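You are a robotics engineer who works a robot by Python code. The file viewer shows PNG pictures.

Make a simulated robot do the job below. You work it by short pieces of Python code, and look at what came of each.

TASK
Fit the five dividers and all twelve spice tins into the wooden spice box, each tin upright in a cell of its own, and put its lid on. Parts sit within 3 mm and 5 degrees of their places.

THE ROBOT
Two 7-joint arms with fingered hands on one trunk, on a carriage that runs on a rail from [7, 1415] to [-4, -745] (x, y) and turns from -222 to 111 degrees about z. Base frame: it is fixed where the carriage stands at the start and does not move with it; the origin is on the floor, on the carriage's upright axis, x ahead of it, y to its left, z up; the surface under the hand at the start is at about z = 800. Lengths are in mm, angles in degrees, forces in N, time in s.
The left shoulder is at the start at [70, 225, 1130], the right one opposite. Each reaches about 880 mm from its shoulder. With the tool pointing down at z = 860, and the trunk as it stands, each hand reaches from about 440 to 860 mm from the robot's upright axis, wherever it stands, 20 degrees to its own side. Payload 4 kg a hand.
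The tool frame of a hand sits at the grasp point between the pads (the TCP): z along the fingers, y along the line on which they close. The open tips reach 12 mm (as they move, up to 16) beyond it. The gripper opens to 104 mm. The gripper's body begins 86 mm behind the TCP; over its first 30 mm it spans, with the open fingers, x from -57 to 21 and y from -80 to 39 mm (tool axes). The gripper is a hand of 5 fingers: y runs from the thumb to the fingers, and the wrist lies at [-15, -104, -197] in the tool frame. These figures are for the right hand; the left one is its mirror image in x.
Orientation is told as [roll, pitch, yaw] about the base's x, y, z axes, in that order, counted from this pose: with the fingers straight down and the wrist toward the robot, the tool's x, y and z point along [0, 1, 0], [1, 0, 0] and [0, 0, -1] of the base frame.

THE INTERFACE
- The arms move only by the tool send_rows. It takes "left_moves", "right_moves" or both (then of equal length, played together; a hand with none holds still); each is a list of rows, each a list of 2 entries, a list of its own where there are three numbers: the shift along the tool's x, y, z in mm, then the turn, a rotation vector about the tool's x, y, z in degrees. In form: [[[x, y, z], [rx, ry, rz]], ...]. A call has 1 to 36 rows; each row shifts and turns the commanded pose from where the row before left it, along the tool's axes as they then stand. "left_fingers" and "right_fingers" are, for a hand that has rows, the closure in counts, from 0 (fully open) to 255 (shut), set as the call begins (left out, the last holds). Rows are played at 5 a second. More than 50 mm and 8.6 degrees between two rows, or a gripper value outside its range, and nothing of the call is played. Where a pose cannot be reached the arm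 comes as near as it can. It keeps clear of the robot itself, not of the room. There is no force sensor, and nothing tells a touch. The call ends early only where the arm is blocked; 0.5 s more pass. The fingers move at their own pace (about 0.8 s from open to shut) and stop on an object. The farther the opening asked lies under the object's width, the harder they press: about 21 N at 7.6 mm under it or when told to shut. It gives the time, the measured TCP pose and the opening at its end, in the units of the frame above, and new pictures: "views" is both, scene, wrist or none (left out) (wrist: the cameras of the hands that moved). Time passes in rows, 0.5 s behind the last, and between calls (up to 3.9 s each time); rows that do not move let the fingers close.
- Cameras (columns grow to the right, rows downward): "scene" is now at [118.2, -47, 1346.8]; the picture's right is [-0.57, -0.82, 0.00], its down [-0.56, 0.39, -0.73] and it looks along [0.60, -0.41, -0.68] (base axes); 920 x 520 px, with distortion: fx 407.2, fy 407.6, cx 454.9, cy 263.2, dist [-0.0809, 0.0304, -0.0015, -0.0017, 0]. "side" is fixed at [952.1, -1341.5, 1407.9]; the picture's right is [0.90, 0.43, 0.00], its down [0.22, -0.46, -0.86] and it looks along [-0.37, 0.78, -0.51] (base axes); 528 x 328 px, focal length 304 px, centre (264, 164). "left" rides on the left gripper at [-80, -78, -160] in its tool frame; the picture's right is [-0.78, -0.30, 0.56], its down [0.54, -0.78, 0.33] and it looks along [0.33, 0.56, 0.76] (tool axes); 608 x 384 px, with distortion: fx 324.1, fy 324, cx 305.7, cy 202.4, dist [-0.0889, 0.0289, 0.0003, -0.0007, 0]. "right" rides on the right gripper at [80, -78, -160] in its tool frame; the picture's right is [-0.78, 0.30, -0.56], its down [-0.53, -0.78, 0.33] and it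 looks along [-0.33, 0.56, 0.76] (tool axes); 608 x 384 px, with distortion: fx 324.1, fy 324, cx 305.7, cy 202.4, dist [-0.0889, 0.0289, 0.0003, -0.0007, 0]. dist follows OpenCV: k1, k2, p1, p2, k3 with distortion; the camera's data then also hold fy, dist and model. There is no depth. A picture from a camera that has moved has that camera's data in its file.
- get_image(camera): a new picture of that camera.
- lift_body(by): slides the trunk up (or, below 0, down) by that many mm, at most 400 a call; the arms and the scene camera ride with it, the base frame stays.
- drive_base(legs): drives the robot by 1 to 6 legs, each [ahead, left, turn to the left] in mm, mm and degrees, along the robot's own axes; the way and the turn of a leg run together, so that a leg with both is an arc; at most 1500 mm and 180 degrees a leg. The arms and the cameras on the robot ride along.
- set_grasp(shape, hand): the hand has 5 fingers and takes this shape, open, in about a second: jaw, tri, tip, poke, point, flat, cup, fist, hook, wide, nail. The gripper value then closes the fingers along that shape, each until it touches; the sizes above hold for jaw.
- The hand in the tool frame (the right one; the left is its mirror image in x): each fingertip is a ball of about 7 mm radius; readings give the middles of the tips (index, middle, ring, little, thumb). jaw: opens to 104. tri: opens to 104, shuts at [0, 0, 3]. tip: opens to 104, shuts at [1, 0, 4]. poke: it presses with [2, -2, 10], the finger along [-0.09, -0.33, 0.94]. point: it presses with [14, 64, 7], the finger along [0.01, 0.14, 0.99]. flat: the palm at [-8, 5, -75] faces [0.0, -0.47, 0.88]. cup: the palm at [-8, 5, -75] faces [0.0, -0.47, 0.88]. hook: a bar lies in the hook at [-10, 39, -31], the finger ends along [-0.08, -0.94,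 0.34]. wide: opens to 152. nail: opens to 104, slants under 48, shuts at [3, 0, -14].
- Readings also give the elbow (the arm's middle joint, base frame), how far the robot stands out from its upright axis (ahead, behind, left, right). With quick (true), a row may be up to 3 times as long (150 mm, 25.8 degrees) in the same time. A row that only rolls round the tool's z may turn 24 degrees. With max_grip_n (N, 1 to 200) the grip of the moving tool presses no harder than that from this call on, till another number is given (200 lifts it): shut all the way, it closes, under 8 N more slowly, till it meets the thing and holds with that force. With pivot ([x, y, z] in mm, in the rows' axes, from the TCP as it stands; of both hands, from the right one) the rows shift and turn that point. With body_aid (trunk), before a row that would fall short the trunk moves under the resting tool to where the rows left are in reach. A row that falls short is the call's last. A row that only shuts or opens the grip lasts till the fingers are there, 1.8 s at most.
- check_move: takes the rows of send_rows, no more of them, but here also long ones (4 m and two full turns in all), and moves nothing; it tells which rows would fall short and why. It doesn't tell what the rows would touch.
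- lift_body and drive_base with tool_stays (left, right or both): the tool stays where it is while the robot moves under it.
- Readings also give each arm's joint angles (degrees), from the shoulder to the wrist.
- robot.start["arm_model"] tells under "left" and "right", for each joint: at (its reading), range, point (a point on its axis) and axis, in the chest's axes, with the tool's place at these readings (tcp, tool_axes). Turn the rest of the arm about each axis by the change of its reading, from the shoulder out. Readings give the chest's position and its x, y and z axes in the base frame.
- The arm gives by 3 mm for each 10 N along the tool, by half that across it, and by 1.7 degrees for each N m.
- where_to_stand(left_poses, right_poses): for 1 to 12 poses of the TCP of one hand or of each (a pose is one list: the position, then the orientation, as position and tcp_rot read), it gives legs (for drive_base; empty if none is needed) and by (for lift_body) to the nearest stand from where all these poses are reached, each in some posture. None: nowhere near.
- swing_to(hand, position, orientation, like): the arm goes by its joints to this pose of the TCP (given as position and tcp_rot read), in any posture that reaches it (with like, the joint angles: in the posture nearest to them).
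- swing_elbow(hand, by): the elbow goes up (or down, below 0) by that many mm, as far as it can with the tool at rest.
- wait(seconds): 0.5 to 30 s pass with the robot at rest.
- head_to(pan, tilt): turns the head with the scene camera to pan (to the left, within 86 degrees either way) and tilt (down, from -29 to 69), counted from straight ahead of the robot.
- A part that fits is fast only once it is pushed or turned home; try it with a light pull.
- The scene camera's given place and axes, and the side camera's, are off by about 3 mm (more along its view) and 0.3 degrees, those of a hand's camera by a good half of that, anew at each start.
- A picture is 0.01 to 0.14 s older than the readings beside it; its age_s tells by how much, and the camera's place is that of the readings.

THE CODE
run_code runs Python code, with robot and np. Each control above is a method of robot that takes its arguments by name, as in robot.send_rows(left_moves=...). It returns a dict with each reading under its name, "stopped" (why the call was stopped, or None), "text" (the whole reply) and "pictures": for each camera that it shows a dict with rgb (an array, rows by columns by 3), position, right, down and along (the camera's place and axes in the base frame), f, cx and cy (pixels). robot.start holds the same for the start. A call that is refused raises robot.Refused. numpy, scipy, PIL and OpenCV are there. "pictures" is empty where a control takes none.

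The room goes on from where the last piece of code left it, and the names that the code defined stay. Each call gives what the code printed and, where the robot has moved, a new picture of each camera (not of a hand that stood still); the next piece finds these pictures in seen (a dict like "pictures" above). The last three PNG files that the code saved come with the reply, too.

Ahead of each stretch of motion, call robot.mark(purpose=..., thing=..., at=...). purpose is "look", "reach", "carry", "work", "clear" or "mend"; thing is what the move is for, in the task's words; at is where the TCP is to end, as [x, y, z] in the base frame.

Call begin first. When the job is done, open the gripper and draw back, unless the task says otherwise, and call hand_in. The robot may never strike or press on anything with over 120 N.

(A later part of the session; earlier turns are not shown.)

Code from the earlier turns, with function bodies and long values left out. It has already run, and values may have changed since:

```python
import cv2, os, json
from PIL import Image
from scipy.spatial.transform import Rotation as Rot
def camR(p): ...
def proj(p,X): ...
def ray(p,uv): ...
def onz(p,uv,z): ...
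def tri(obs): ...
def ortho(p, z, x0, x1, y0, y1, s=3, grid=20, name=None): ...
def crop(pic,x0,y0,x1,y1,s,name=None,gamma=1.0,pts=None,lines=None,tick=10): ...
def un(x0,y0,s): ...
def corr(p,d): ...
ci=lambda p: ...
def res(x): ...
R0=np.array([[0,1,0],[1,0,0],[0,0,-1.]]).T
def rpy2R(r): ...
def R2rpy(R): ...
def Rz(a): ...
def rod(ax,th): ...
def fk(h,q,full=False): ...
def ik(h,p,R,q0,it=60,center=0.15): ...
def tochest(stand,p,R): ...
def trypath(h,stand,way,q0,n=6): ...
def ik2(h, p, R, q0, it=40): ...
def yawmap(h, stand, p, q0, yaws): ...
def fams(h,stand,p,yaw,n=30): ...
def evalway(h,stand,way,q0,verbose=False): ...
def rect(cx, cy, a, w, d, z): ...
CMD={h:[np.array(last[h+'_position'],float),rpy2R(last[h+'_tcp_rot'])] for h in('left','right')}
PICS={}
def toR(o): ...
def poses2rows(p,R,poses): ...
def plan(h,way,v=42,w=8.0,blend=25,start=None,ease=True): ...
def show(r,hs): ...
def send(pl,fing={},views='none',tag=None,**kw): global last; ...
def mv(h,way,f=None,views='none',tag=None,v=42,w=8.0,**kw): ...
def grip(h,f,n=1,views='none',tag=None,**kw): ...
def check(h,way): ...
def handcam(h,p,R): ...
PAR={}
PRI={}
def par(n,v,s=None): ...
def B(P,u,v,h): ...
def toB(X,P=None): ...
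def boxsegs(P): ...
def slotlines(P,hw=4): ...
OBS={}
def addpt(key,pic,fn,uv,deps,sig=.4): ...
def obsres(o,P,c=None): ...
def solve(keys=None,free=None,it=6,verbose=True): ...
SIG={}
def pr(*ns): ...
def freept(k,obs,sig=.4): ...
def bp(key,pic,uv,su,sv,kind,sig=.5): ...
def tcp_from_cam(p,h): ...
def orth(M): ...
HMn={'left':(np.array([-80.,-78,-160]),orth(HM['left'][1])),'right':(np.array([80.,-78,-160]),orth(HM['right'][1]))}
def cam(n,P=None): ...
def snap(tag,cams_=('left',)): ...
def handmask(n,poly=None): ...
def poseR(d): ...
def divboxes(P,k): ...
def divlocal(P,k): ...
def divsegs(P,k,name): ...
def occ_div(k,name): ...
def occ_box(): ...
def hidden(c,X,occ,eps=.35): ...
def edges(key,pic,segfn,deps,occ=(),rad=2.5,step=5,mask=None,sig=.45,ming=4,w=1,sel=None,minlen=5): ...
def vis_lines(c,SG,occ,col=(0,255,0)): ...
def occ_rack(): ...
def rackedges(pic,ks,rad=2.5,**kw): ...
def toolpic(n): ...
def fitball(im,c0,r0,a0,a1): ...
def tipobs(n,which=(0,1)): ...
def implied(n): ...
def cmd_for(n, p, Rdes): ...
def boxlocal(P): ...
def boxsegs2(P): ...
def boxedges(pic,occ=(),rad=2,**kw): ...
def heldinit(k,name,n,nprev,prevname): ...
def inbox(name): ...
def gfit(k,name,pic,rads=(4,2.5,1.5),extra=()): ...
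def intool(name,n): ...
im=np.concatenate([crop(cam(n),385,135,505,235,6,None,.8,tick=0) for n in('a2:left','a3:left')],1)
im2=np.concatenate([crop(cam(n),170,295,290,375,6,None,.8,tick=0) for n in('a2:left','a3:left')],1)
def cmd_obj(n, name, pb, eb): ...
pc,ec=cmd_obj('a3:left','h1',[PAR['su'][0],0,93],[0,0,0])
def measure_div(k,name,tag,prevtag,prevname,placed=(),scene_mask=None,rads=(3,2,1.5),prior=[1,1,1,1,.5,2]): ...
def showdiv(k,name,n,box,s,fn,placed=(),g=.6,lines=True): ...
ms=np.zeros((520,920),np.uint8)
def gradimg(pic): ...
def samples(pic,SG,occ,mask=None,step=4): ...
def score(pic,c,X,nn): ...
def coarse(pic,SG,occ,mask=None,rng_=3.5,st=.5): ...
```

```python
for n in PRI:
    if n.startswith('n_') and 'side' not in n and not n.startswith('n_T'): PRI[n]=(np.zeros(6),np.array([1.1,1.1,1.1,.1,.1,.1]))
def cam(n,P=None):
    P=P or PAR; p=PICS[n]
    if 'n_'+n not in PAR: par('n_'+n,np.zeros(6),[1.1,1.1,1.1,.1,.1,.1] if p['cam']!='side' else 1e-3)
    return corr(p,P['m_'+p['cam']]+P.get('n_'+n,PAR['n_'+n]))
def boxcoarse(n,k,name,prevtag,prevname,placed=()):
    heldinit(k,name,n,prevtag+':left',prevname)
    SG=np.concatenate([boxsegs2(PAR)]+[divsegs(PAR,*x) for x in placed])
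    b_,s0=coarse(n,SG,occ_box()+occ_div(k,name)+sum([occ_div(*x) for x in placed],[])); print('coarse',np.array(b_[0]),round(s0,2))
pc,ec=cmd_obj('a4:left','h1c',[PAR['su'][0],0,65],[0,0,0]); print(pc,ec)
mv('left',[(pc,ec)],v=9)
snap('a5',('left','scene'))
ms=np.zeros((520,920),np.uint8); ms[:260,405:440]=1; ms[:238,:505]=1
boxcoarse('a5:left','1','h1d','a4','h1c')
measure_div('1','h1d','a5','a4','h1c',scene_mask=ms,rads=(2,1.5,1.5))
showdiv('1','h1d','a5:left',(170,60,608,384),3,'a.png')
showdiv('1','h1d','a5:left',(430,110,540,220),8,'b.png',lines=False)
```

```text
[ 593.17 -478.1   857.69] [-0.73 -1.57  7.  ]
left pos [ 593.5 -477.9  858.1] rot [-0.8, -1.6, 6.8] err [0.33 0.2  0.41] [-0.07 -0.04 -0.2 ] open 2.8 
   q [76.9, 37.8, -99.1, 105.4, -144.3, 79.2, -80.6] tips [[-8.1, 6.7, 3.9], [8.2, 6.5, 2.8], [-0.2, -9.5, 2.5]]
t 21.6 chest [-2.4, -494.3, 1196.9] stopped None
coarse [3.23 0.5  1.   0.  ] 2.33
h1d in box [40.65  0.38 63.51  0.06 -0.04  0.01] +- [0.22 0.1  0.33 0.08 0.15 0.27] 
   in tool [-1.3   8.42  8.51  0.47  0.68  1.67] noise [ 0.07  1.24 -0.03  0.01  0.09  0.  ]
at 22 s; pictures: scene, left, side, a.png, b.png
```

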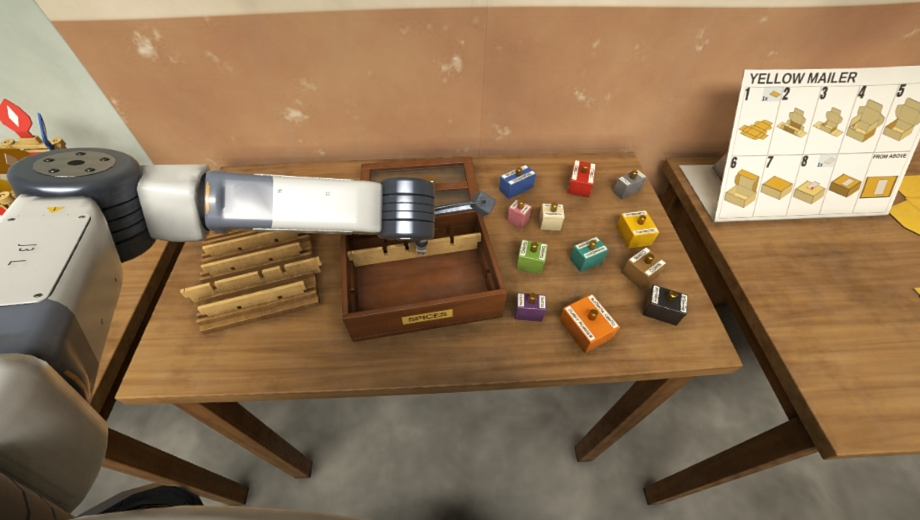

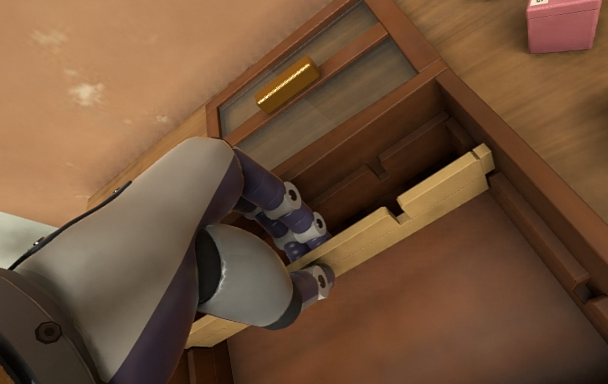

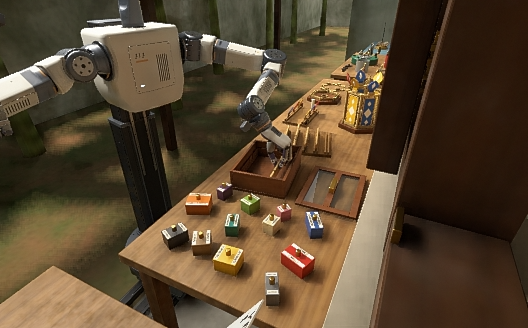

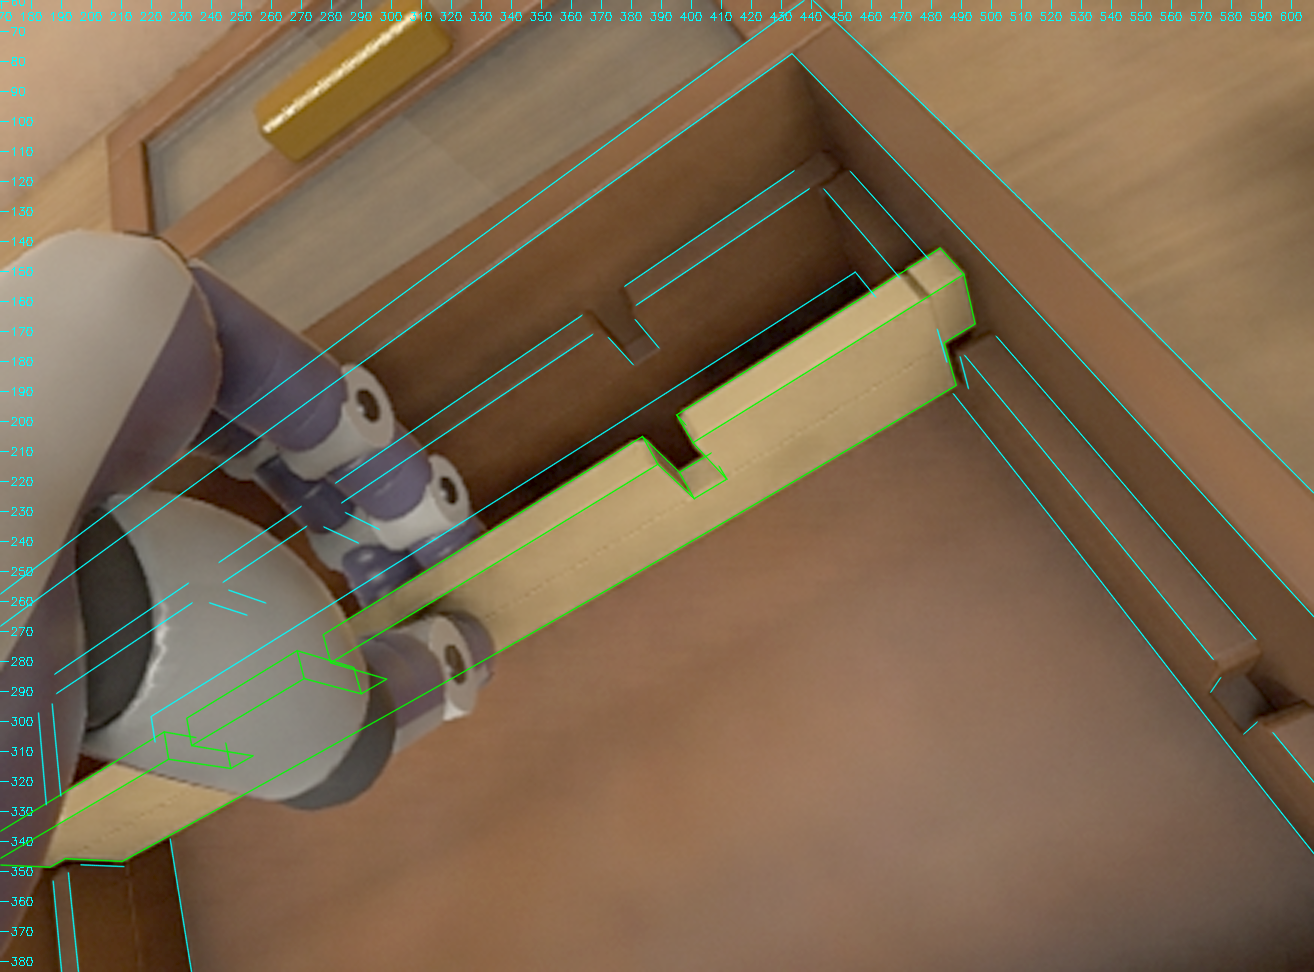

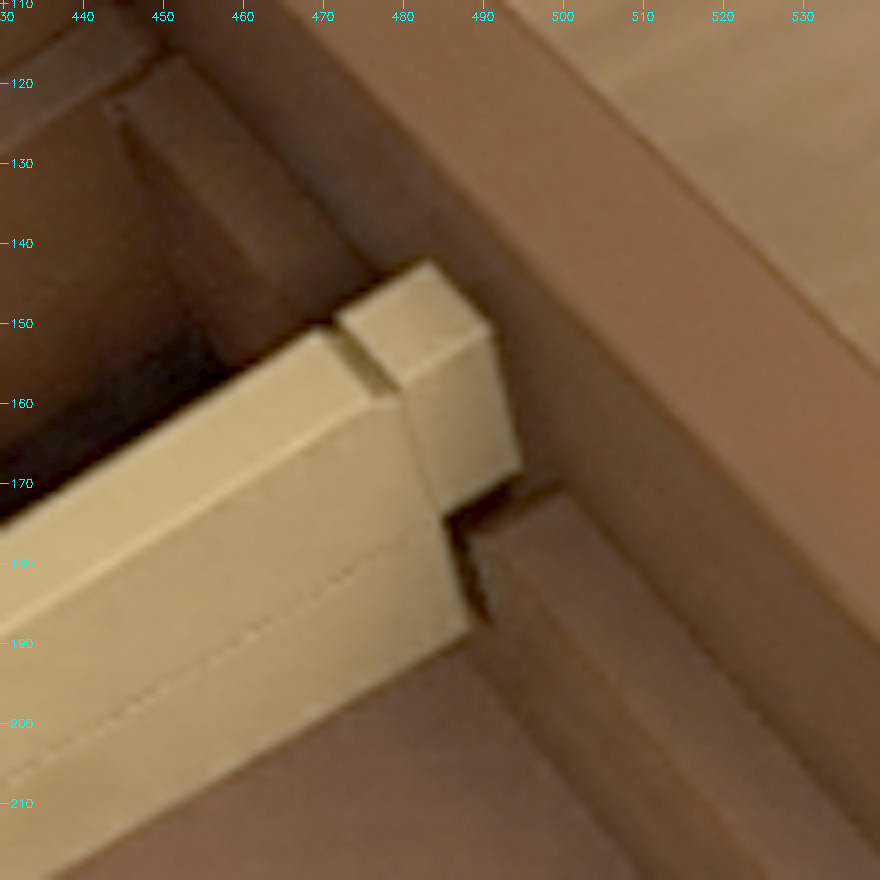

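```python
pc,ec=cmd_obj('a5:left','h1d',[PAR['su'][0]+.25,0.1,44.3],[0,0,0]); print(pc,ec)
p0=CMD['left'][0]
mv('left',[([pc[0],pc[1],p0[2]-3],ec,4),(pc,ec,7)])
snap('a6',('left','scene'))
ms=np.zeros((520,920),np.uint8); ms[:268,405:440]=1; ms[:248,:505]=1
boxcoarse('a6:left','1','h1e','a5','h1d')
measure_div('1','h1e','a6','a5','h1d',scene_mask=ms,rads=(2,1.5,1.5))
showdiv('1','h1e','a6:left',(170,40,608,384),3,'a.png')
showdiv('1','h1e','a6:left',(430,110,540,220),8,'b.png',lines=False)
```

```text
[ 592.6  -478.45  838.47] [-0.69 -1.58  6.94]
left pos [ 593.1 -478.   838.7] rot [-0.7, -1.7, 6.8] err [0.5  0.45 0.23] [ 0.01 -0.12 -0.14] open 2.8 
   q [75.3, 37.2, -100.0, 103.9, -146.2, 77.9, -79.8] tips [[-8.1, 6.7, 3.9], [8.2, 6.5, 2.8], [-0.2, -9.5, 2.5]]
t 22.8 chest [-2.5, -494.4, 1196.9] stopped None
coarse [ 3.3  1.   1.  -1. ] 1.87
h1e in box [39.29 -0.01 46.94  0.04  0.51 -0.09] +- [0.24 0.1  0.38 0.09 0.16 0.29] 
   in tool [-1.28  8.4   8.61  0.51  1.09  1.64] noise [ 0.61  1.34 -1.7   0.04  0.07  0.  ]
at 23 s; pictures: scene, left, side, a.png, b.png
```

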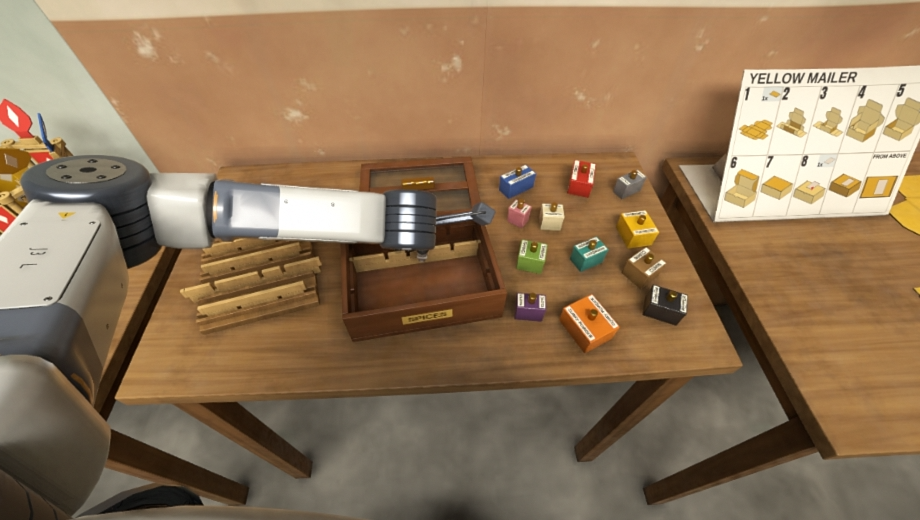

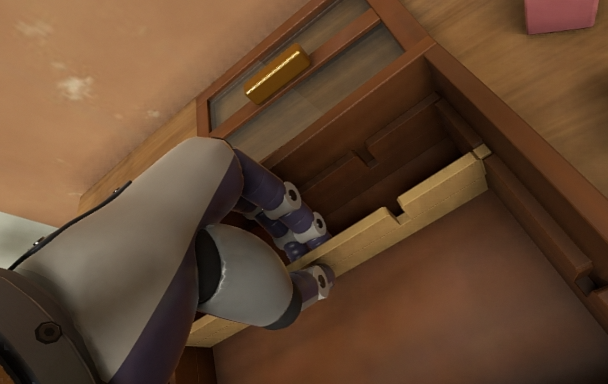

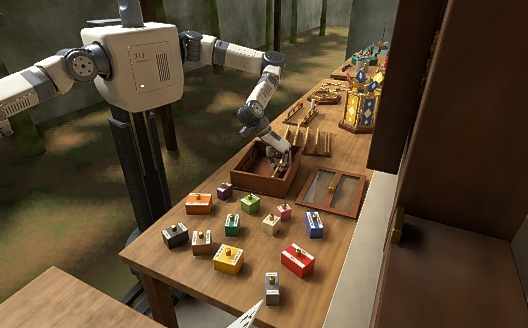

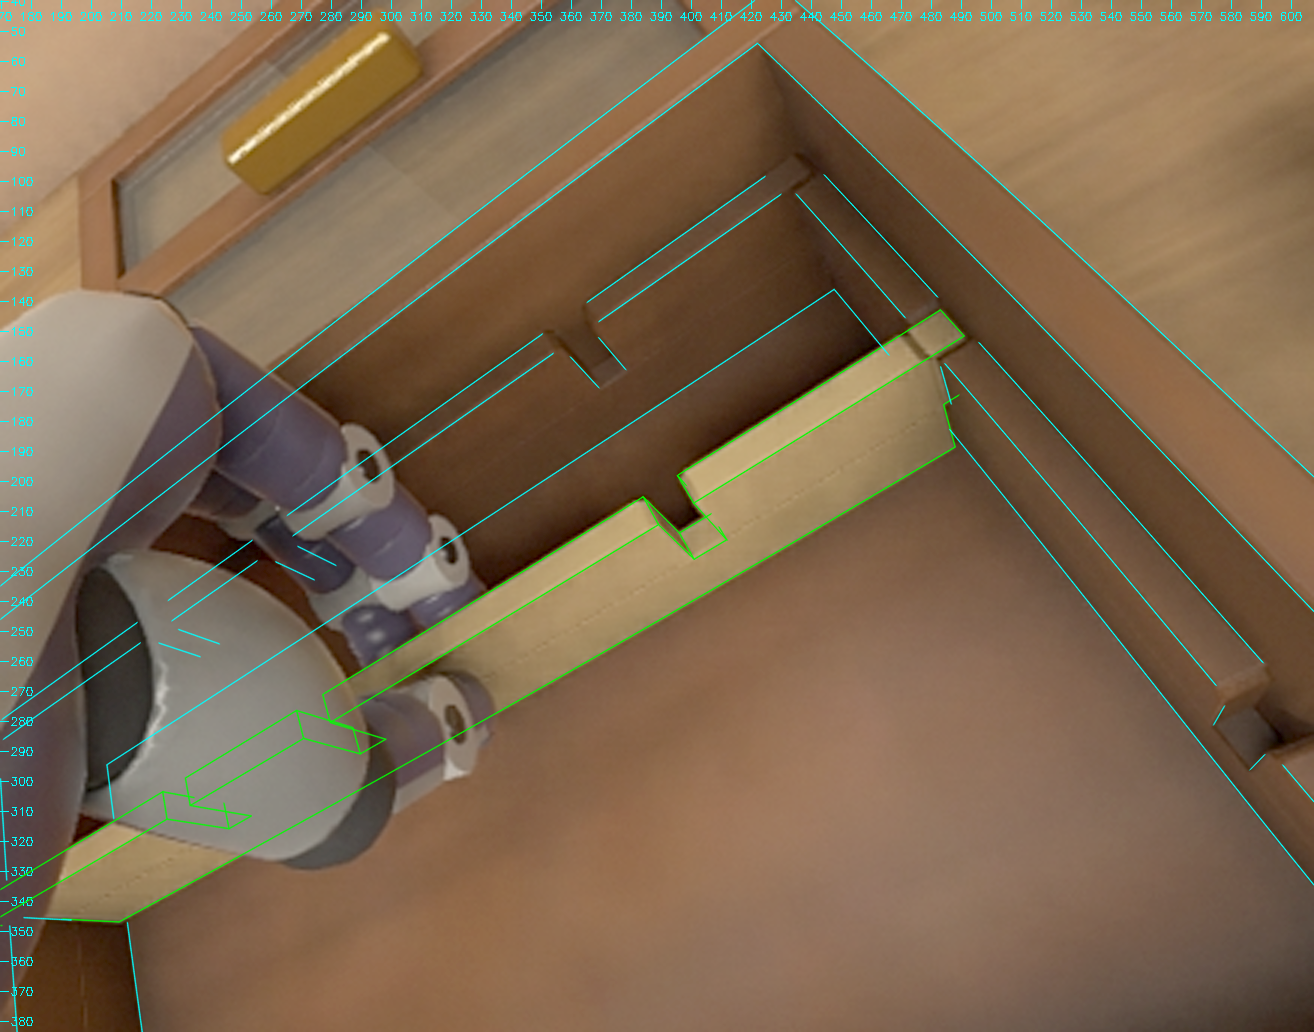

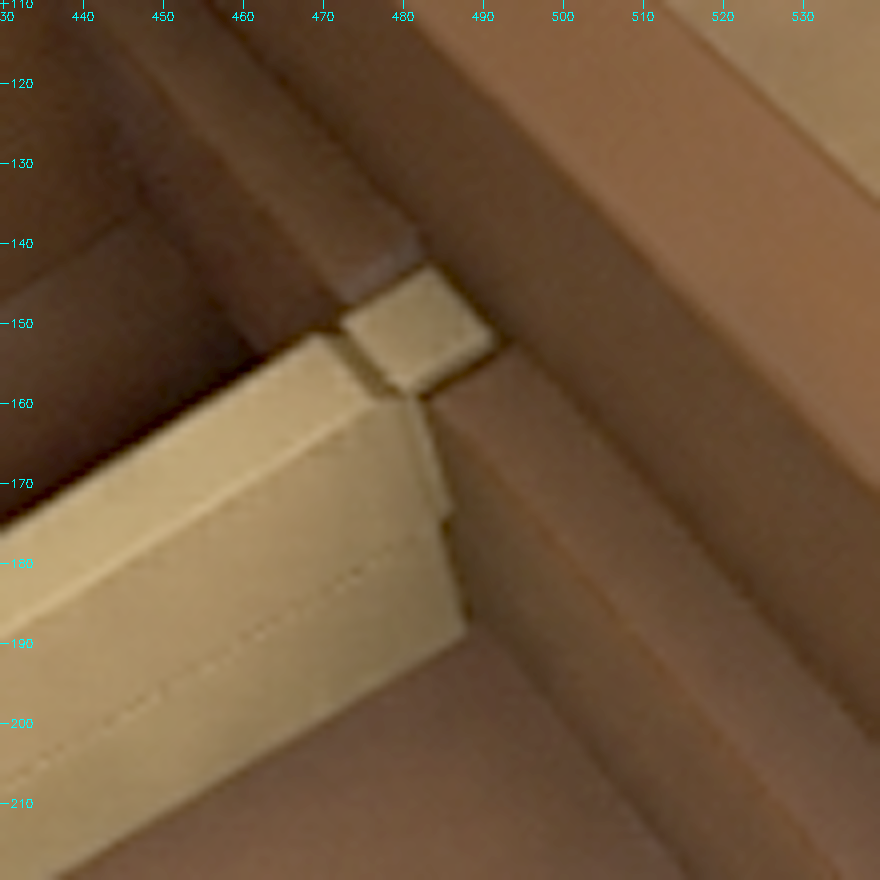

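```python
p0=CMD['left'][0].copy()
mv('left',[(p0+[0,0,-2],ec)],v=4)
snap('a7',('left',))
robot.mark(purpose='clear',thing='first long divider',at=[p0[0],p0[1],905])
grip('left',195,n=1)
snap('a8',('left',))
im=np.concatenate([crop(cam(n),430,110,540,220,4,None,.6,tick=0) for n in('a6:left','a7:left','a8:left')],1); Image.fromarray(im).save('a.png')
d=PAR['r4']; g=d[:3]+Rz(d[3])@[1.3,8,-7]
robot.mark(purpose='reach',thing='second long divider',at=g.tolist())
mv('left',[([p0[0],p0[1],905],7.3,25),([p0[0]-5,p0[1]+60,915],9),([g[0],g[1]-25,912],d[3]),([g[0],g[1],882],d[3],22)],v=42)
snap('b1',('left','scene'))
```

```text
left pos [ 593.  -478.1  838.4] rot [-0.7, -1.8, 6.9] err [0.4  0.35 1.93] [ 0.02 -0.22 -0.04] open 2.8 
   q [75.2, 37.0, -100.0, 103.7, -146.3, 77.9, -79.6] tips [[-8.1, 6.7, 3.9], [8.2, 6.5, 2.8], [-0.2, -9.5, 2.5]]
t 23.7 chest [-1.5, -493.5, 1197.9] stopped None
left pos [ 591.3 -479.4  836.4] rot [-0.6, -1.7, 6.6] err [-1.3  -0.95 -0.07] [ 0.1  -0.11 -0.34] open 28.6 
   q [75.0, 37.0, -100.2, 103.8, -146.5, 77.8, -79.5] tips [[-9.1, 19.0, 4.7], [9.7, 22.9, 3.4], [0.1, -19.3, 3.4]]
t 25.3 chest [-1.2, -493.9, 1197.9] stopped None
left pos [ 552.6 -175.8  882.8] rot [0.1, 0.1, 14.4] err [0.02 1.42 0.8 ] [0.07 0.12 0.02] open 26.4 
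   q [76.0, 86.8, -97.1, 120.3, -140.1, 59.9, -100.5] tips [[-9.1, 19.0, 4.7], [9.5, 18.9, 2.5], [0.1, -19.3, 3.4]]
t 28.3 chest [-1.6, -494.1, 1193.4] stopped None
at 28 s; pictures: scene, left, side, a.png
```

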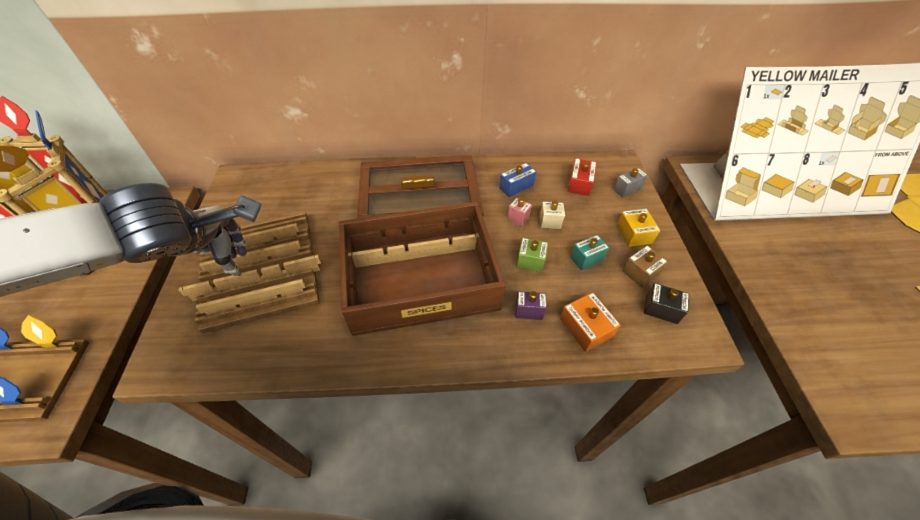

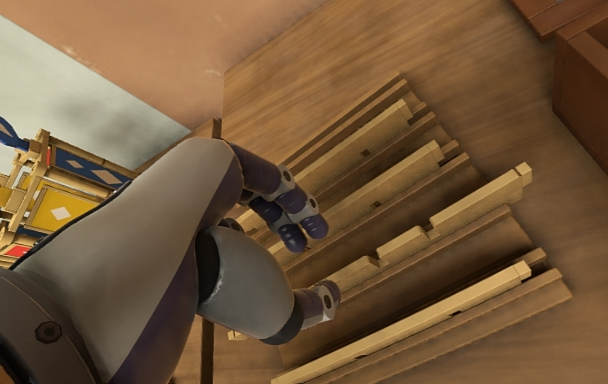

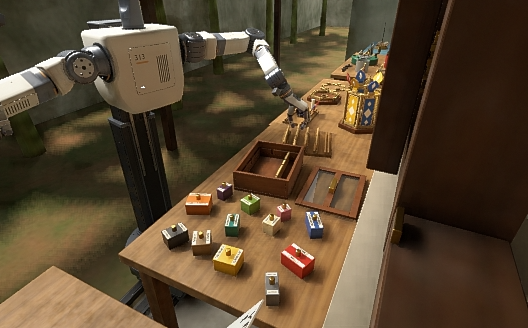

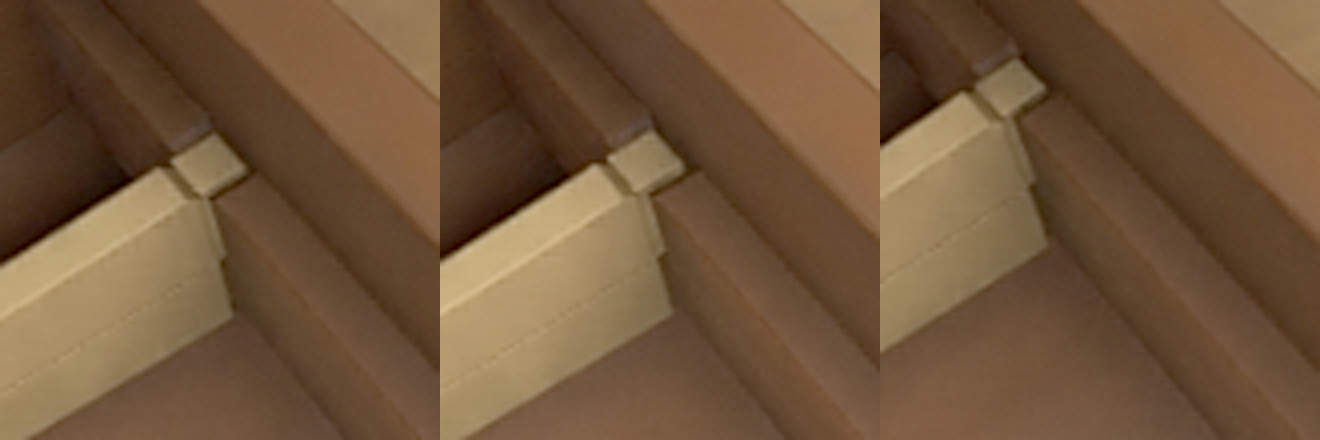

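```python
def onplane(c,uv,n,d0):
    v=ray(c,uv); t=(d0-c['position']@n)/(v@n); return c['position']+v*t[:,None]
ct=cam(toolpic('a1:left'))
for nm,uv in(('DIP open27',(311.5,200.3)),('PIP open27',(286,174.5))): print(nm,onplane(ct,uv,np.array([1,0,0]),-16.5))
for nm,uv in(('DIP shut',(319,223)),('PIP shut',(292.5,194.5))): print(nm,onplane(ct,uv,np.array([1,0,0]),-16))
for nm,uv in(('thumb IP open27',(327.7,303.3)),('thumb IP shut',(321,281))): print(nm,onplane(ct,uv,np.array([1,0,0]),-9))
im=np.concatenate([crop(cam(n),170,40,500,384,2,None,.6) for n in('a7:left','a8:left')],1); Image.fromarray(im).save('a.png')
im=np.concatenate([crop(cam(n),330,145,515,345,4,None,.7) for n in('a1:scene','b1:scene')],1); Image.fromarray(im).save('b.png')
```

```text
DIP open27 [[-16.5   30.47  -7.94]]
PIP open27 [[-16.5   40.01 -29.22]]
DIP shut [[-16.    13.75  -8.81]]
PIP shut [[-16.    25.65 -29.  ]]
thumb IP open27 [[ -9.   -32.53 -18.43]]
thumb IP shut [[ -9.   -20.51 -17.16]]
at 28 s; pictures: a.png, b.png
```

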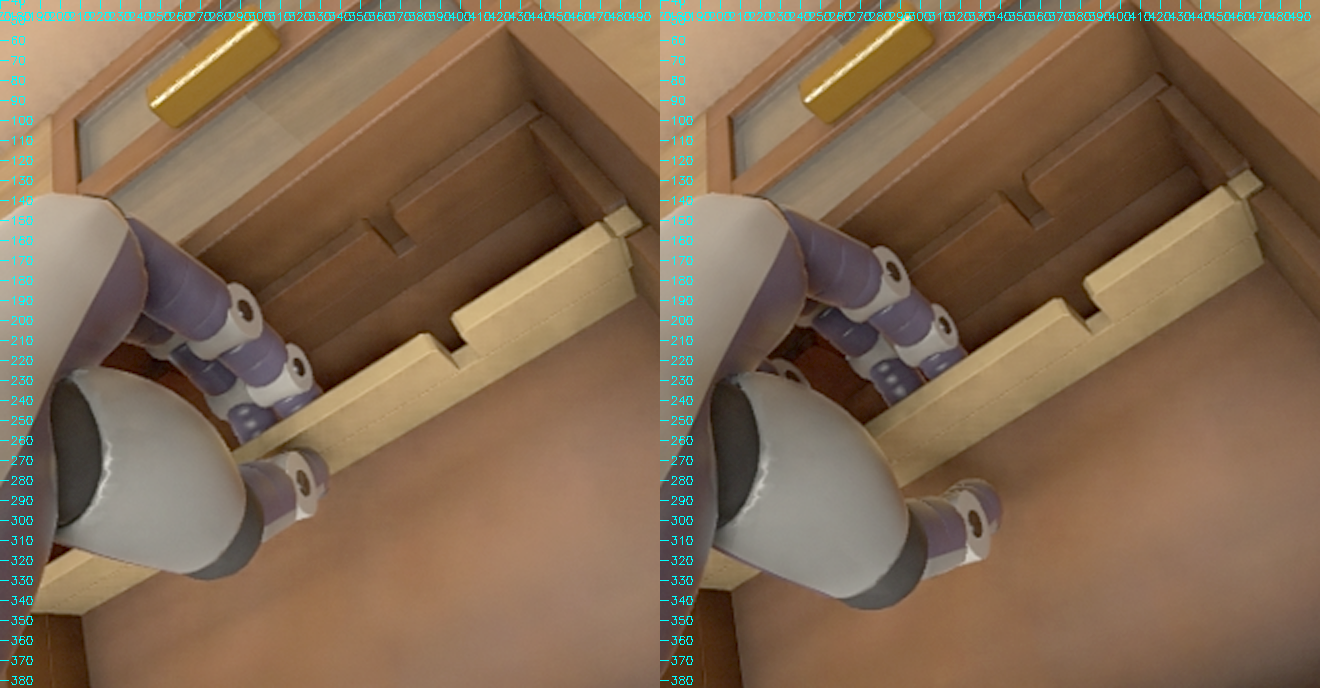

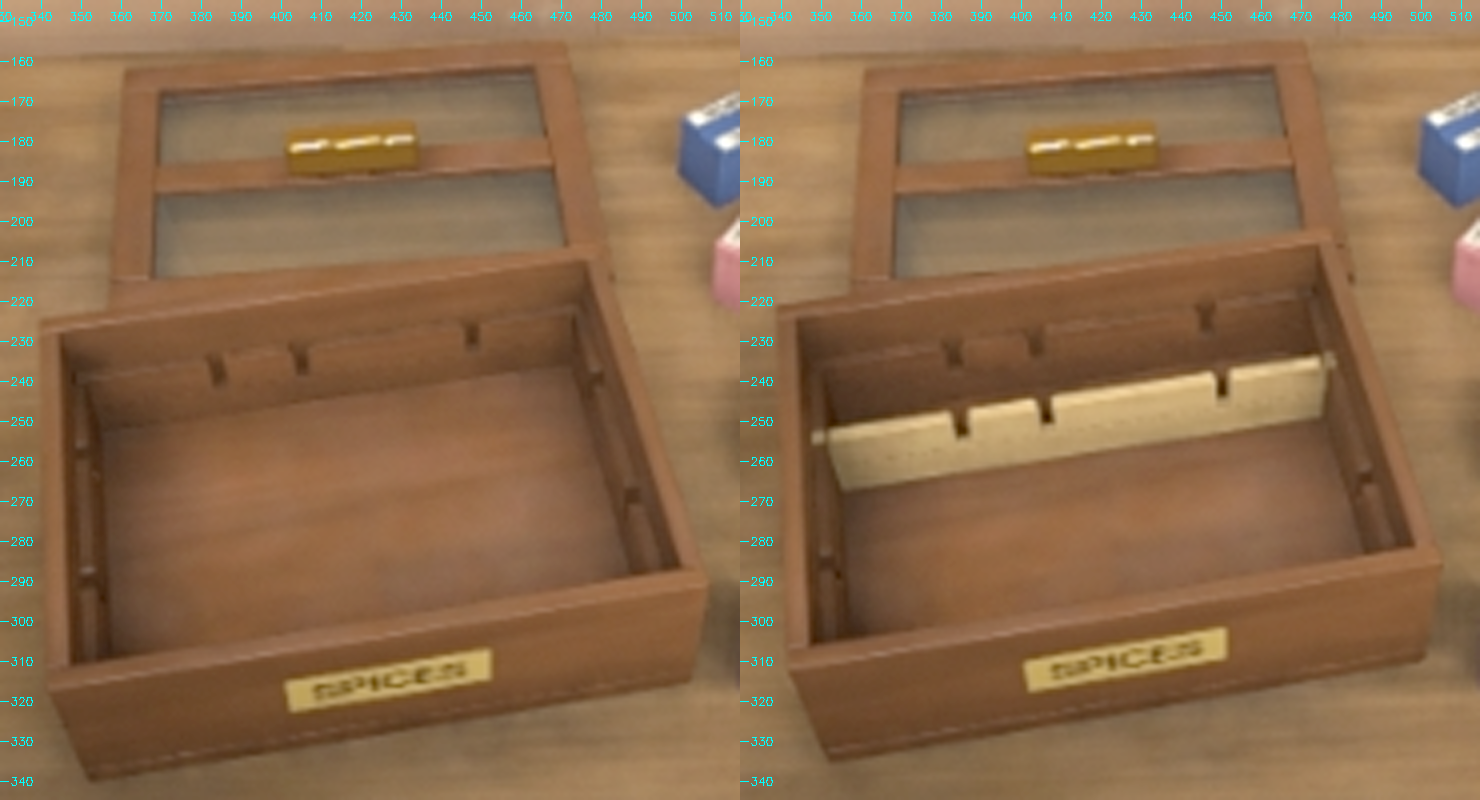

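```python
EP=[0]
def new_box_epoch(dx=(0,0,0),sig=(3,3,1)):
    old='box%d'%EP[0]; EP[0]+=1; PAR[old]=PAR['box'].copy(); PRI[old]=PRI['box']
    for o in OBS.values():
        if 'box' in o['deps']:
            o['deps']=[old if x=='box' else x for x in o['deps']]
            o['fn']=(lambda f,old:(lambda P:f({**P,'box':P[old]})))(o['fn'],old)
    par('box',PAR['box']+dx,sig)
def dpose(P,name):
    d=P[name]
    if name.startswith('pl'): return B(P,*d[:3]),Rz(P['box'][2])@poseR(d)
    return d[:3],poseR(d)
def divsegs(P,k,name): p,R=dpose(P,name); return divlocal(P,k)@R.T+p
def occ_div(k,name): p,R=dpose(PAR,name); return [(p,R,lo,hi) for lo,hi in divboxes(PAR,k)]
def ddeps(name): return [name,'dl','sv','su']+(['box','zt'] if name.startswith('pl') else [])
# better pose for hand pictures: mean of camera data, reading and command
def refine_pose(n,wc=.3,wr=.4,wm=.3):
    p=PICS[n]; h=p['cam']
    if 'raw' not in p: p['raw']={k:p[k].copy() for k in('position','right','down','along')}
    pc,Rc=tcp_from_cam(p['raw'],h); pr_=np.array(p['read'][h+'_position']); Rr_=rpy2R(p['read'][h+'_tcp_rot']); pm,Rm=p['cmd'][h]
    P_=wc*pc+wr*pr_+wm*pm; R_=Rot.from_matrix([Rc,Rr_,Rm]).mean([.45,.45,.1]).as_matrix()
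    p['position']=P_+R_@HMn[h][0]; p['right'],p['down'],p['along']=HMn[h][1]@R_.T
    par('n_'+n,PAR.get('n_'+n,np.zeros(6))*0,[.7,.7,.7,.08,.08,.08])
_snap=snap
def snap(tag,cams_=('left',)):
    _snap(tag,cams_)
    for c_ in cams_:
        if c_ in('left','right'): refine_pose(tag+':'+c_)
for n in('a0','a1','a2','a3','a4','a5','a6','b1'): refine_pose(n+':left')
for k in[('h1e','L'),('h1e','S'),('h1d','L'),('h1d','S'),('h1c','L'),('h1c','S')]: pass
solve(it=4)
new_box_epoch((10,1.3,0),(5,3,1))
par('pl1',[PAR['su'][0],0,44.6,0,0,0],[.5,.5,1,.1,.1,.5]); PLACED=[('1','pl1')]
def occ_all(): return occ_box()+sum([occ_div(*x) for x in PLACED],[])
def placededges(n,rad=1.5,extra=(),**kw):
    for kk,nm in PLACED: edges((nm,n),n,lambda P,kk=kk,nm=nm:divsegs(P,kk,nm),ddeps(nm),occ_all()+list(extra),rad,**kw)
nomask=np.zeros((520,920),np.uint8)
for rad in(3,2,1.5):
    boxedges('b1:scene',occ_div('1','pl1'),rad,w=.5); placededges('b1:scene',rad,w=.5)
    boxedges('b1:left',(),rad); rackedges('b1:left','2345',rad)
    mk=nomask.copy(); mk[:280,:250]=1; rackedges('b1:scene','2345',1.5,w=.5,mask=mk)
    solve(it=2)
pr('box0','box','zt','bd','su','sv','dl','m_left','m_scene','r4','r3','r2','r5','n_b1:left','n_b1:scene','pl1')
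for n in('a0','a1','a2','a3','a4','a5','a6','b1'): print(n,implied(n+':left')[0]-PICS[n+':left']['cmd']['left'][0],PAR['n_'+n+':left'])
c1=cam('b1:left'); occ=sum([occ_div(k,'r'+k) for k in '2345'],[])+occ_rack()
crop(c1,200,60,608,384,3,'a.png',0.8,lines=sum([vis_lines(c1,divsegs(PAR,k,'r'+k),occ) for k in '2345'],[])+vis_lines(c1,boxsegs2(PAR),occ_all()))
showdiv('1','pl1','b1:scene',(330,195,515,345),6,'b.png')
```

```text
median |r| 0.33906396834935026 n 7318
median |r| 0.35332118431622717 n 8299
median |r| 0.34388539432007786 n 8294
median |r| 0.3455681231020391 n 8299
box0 [ 551.08 -475.37    7.42] +- [0.57 0.53 0.08]
box [ 560.67 -474.      7.85] +- [0.79 0.59 0.16]
zt [801.31] +- [0.9]
bd [ 86.88 117.95   8.75  73.54  45.08   5.7    9.1 ] +- [0.13 0.16 0.05 0.36 0.36 0.04 0.37]
su [ 39.85 -28.27] +- [0.13 0.14]
sv [ 52.98  14.96 -64.8 ] +- [0.16 0.16 0.12]
dl [116.9   86.     6.16  34.98   5.8   17.06   6.79  18.57] +- [0.19 0.16 0.04 0.31 0.08 0.25 0.07 0.23]
m_left [-0.88  1.5   3.65 -0.06  0.09 -0.14] +- [0.39 0.4  0.94 0.07 0.07 0.07]
m_scene [ 1.45 -3.7   2.42 -0.09 -0.1  -0.14] +- [1.05 0.97 1.13 0.07 0.07 0.07]
r4 [ 553.08 -185.82  849.16   14.46    0.01    0.3 ] +- [0.57 0.61 0.84 0.09 0.05 0.31]
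r3 [ 596.49 -174.68  849.46   14.37   -0.01    3.77] +- [0.59 0.61 0.85 0.16 0.05 0.18]
r2 [ 640.15 -163.44  849.12   14.54    0.      0.99] +- [0.59 0.62 0.86 0.11 0.05 0.34]
r5 [ 509.51 -197.05  849.04   14.38    0.     -1.41] +- [0.57 0.61 0.89 0.1  0.05 0.22]
n_b1:left [-0.23 -0.28 -0.25  0.02 -0.01 -0.  ] +- [0.39 0.39 0.39 0.07 0.07 0.06]
n_b1:scene [ 0.41 -0.22 -0.58 -0.02  0.01  0.05] +- [0.85 0.85 0.71 0.07 0.07 0.08]
pl1 [40.14  0.42 45.51  0.    0.   -0.01] +- [0.44 0.31 0.62 0.09 0.1  0.47]
a0 [-0.64  2.27 -0.54] [-0.17  0.44  0.51 -0.02 -0.08 -0.01]
a1 [1.42 0.68 0.98] [-0.44 -0.21  0.71  0.01  0.02  0.04]
a2 [ 1.92  0.32 -1.11] [ 0.86  0.26  1.22  0.03 -0.04 -0.04]
a3 [-0.02 -0.47 -0.69] [-0.55 -0.43 -0.78 -0.02  0.03  0.  ]
a4 [-0.04 -0.44  0.32] [ 0.56 -0.13 -0.9  -0.04  0.06 -0.01]
a5 [ 0.62  0.15 -0.99] [ 0.16  0.32  0.64 -0.    0.06 -0.03]
a6 [-0.02 -0.05  1.44] [-0.19  0.03 -1.53  0.01  0.01  0.01]
b1 [0.59 1.15 0.55] [-0.23 -0.28 -0.25  0.02 -0.01 -0.  ]
at 28 s; pictures: a.png, b.png
```

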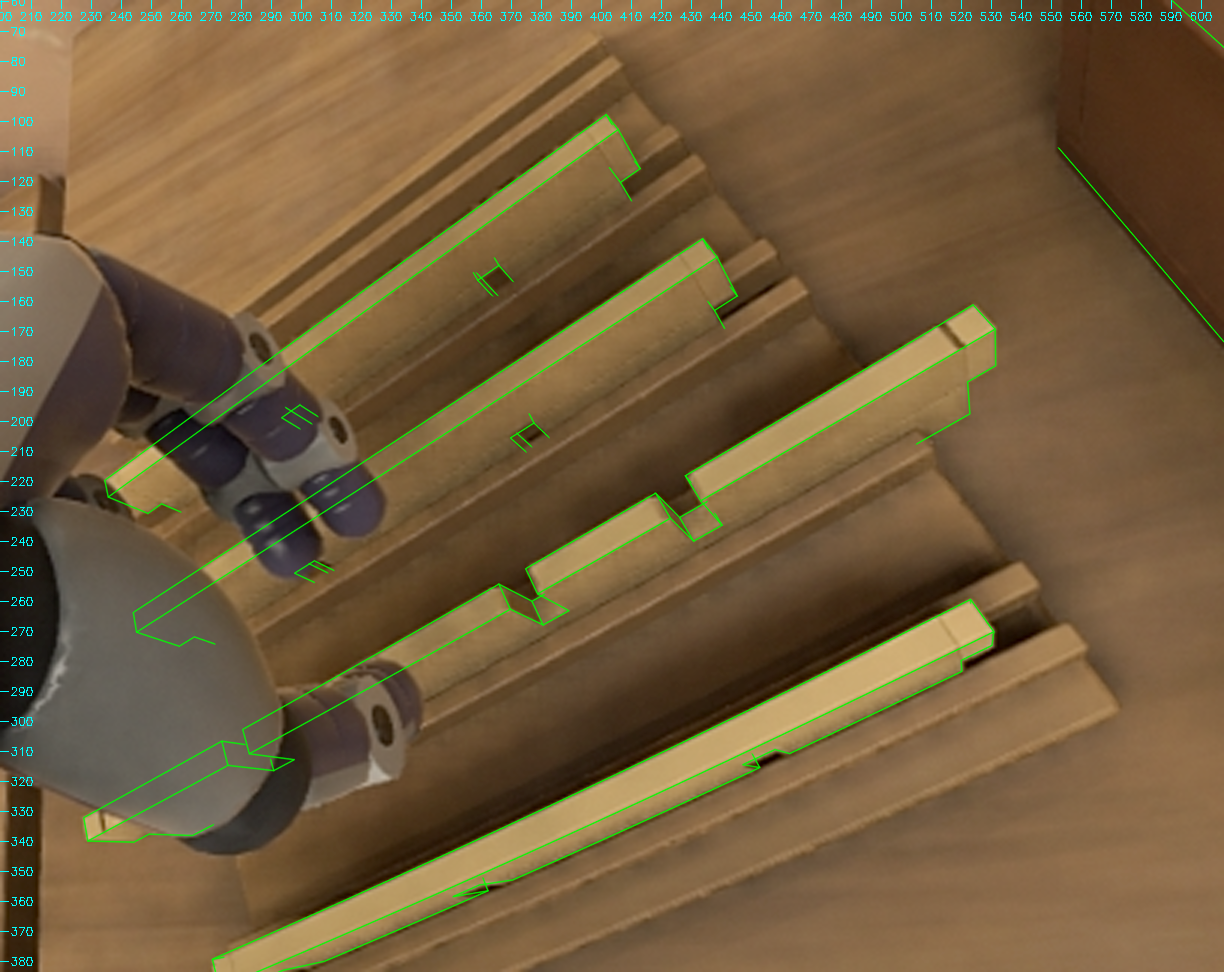

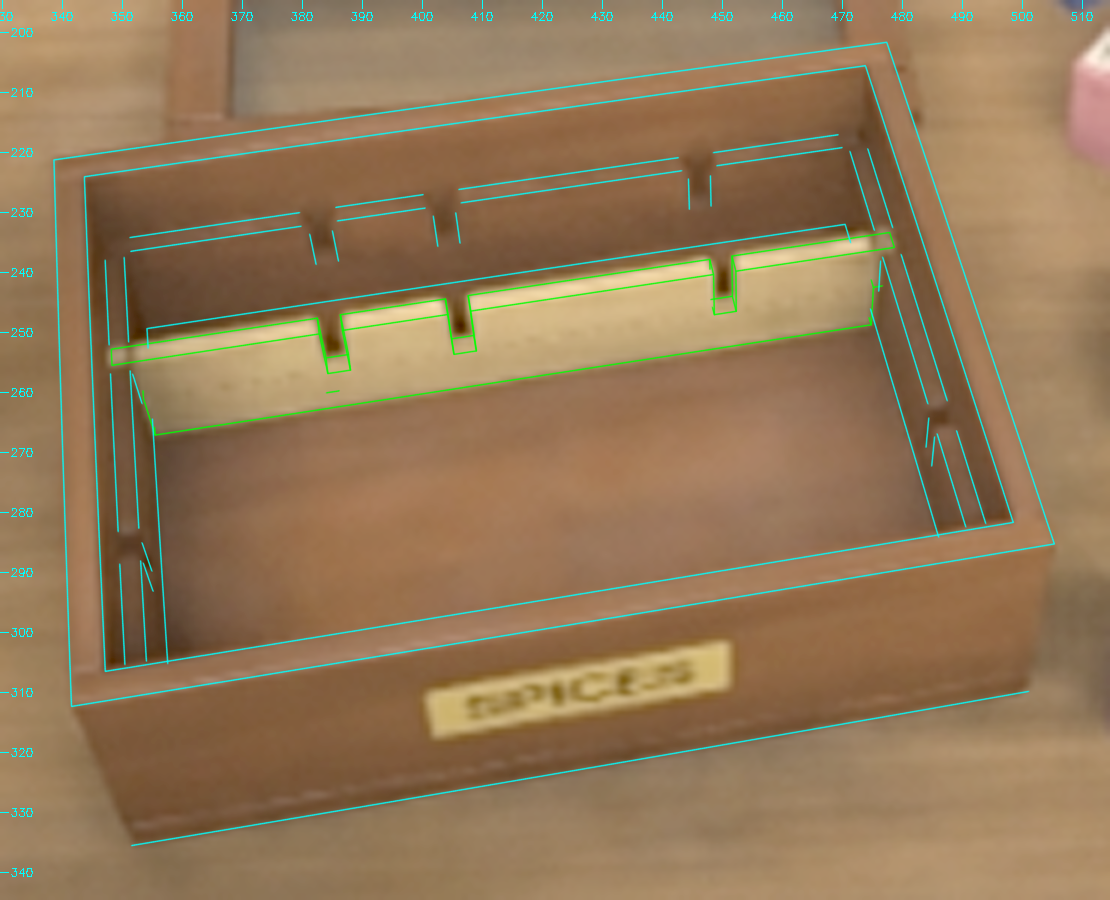

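```python
def grasp_div(k,n,Y,flip=False):
    d=PAR['r'+k]; yw=d[3]+(180 if flip else 0)
    Rd=Rz(yw-.4)@Rot.from_euler('y',-1.6,degrees=True).as_matrix()@R0
    lean=np.radians(d[5])*(-8.)*.5
    g=d[:3]+Rz(d[3])@[lean,Y,-8]+Rz(yw)@[1.3,0,0]
    return cmd_for(n,g,Rd)
pc,ec=grasp_div('4','b1:left',8); print(pc,ec)
mv('left',[([pc[0],pc[1],868],ec,14),(pc,ec,14)],f=215)
grip('left',255,n=1,max_grip_n=12)
snap('b2',('left',))
par('g4',PAR['r4'],[3,3,.15,2,.05,4]); rackedges('b2:left','235',2.5); solve([('r',k,'b2:left') for k in '235' if ('r',k,'b2:left') in OBS],free=['n_b2:left'],it=3,verbose=False)
gfit('4','g4','b2:left',extra=occ_rack()); OBS.pop(('g4','b2:left')); print(intool('g4','b2:left'))
```

```text
[ 551.73 -178.91  840.61] [-0.05 -1.63 13.99]
left pos [ 552.7 -179.5  840.1] rot [-0.2, -1.7, 13.7] err [ 0.97 -0.59 -0.51] [-0.13 -0.1  -0.3 ] open 15.8 
   q [70.7, 84.0, -99.9, 118.1, -149.8, 55.7, -92.8] tips [[-8.9, 14.2, 3.7], [8.5, 15.0, 3.8], [0.5, -15.1, 3.3]]
t 29.6 chest [-1.5, -494.3, 1193.4] stopped None
left pos [ 552.5 -179.2  840.1] rot [-0.1, -1.7, 13.7] err [ 0.77 -0.29 -0.51] [-0.03 -0.08 -0.29] open 1.0 
   q [70.7, 84.1, -99.9, 118.1, -149.8, 55.8, -92.8] tips [[-9.4, 7.2, 3.8], [8.1, 6.8, 4.2], [0.2, -9.2, 3.3]]
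t 30.7 chest [-1.5, -494.2, 1193.4] stopped None
[-0.36 -6.33  9.3   0.4   0.03  3.46]
at 31 s; pictures: scene, left, side
```

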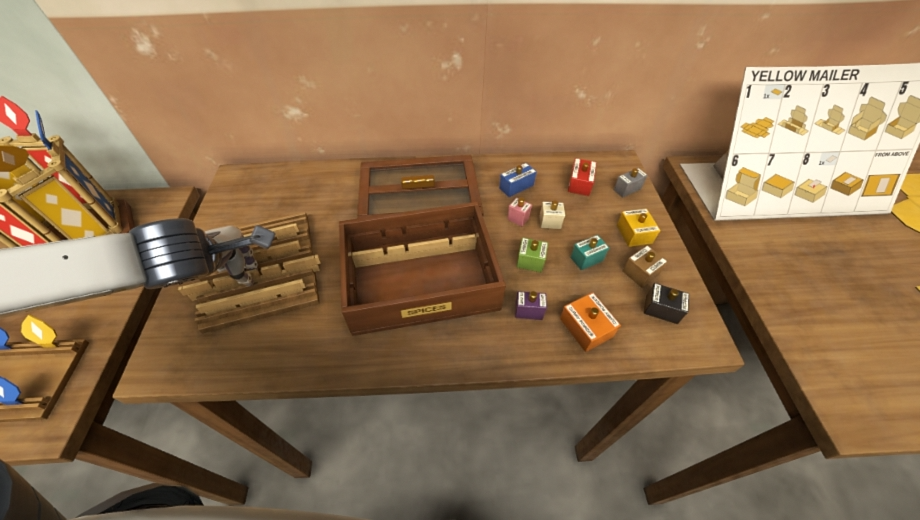

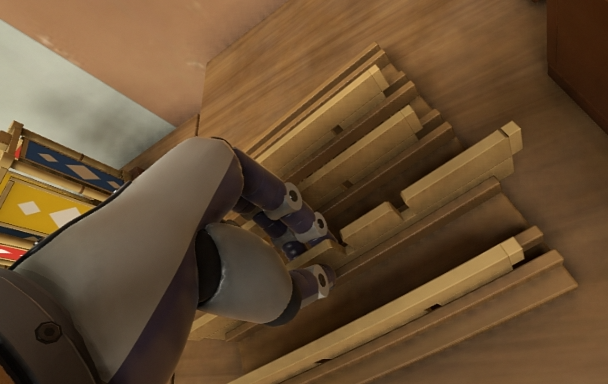

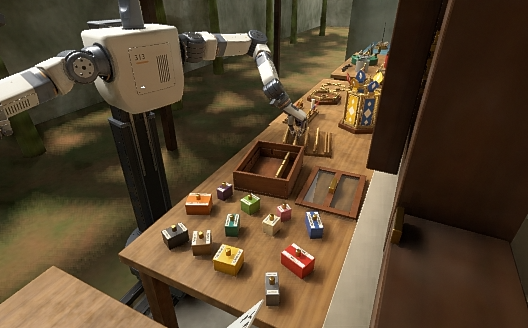

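```python
tgt=B(PAR,PAR['su'][1]-1.0,-6.5,0); yw=PAR['box'][2]+180-.4
robot.mark(purpose='carry',thing='second long divider',at=[tgt[0],tgt[1],838])
p0=CMD['left'][0].copy(); e1=np.array([-.5,-1.8,yw])
pl=plan('left',[([p0[0],p0[1],880],ec,16),([p0[0],p0[1]-10,922],ec+[0,0,8],35),([tgt[0],tgt[1],922],e1),([tgt[0],tgt[1],897],e1,15)],v=40,w=8.2)
print(len(pl[0])); print(robot.check_move(left_moves=poses2rows(*CMD['left'],pl[0]))['text'])
send({'left':pl})
snap('b3',('left','scene'))
```

```text
27
every row is in reach
left fingertips at the last pose, as now bent (base frame): [[525.0, -476.0, 893.0], [527.0, -494.0, 893.0], [545.0, -508.0, 954.0], [548.0, -519.0, 960.0], [542.0, -483.0, 894.0]]
left pos [ 533.7 -484.3  896.4] rot [-0.6, -1.7, -172.7] err [ 1.14  0.14 -0.6 ] [ 0.11 -0.09 -0.15] open 0.0 
   q [90.2, 24.0, -111.2, 67.4, -47.8, 90.9, 57.3] tips [[-9.3, 5.9, 4.5], [8.1, 6.8, 3.7], [0.2, -9.2, 3.3]]
t 36.5 chest [-2.6, -494.1, 1201.1] stopped None
at 37 s; pictures: scene, left, side
```

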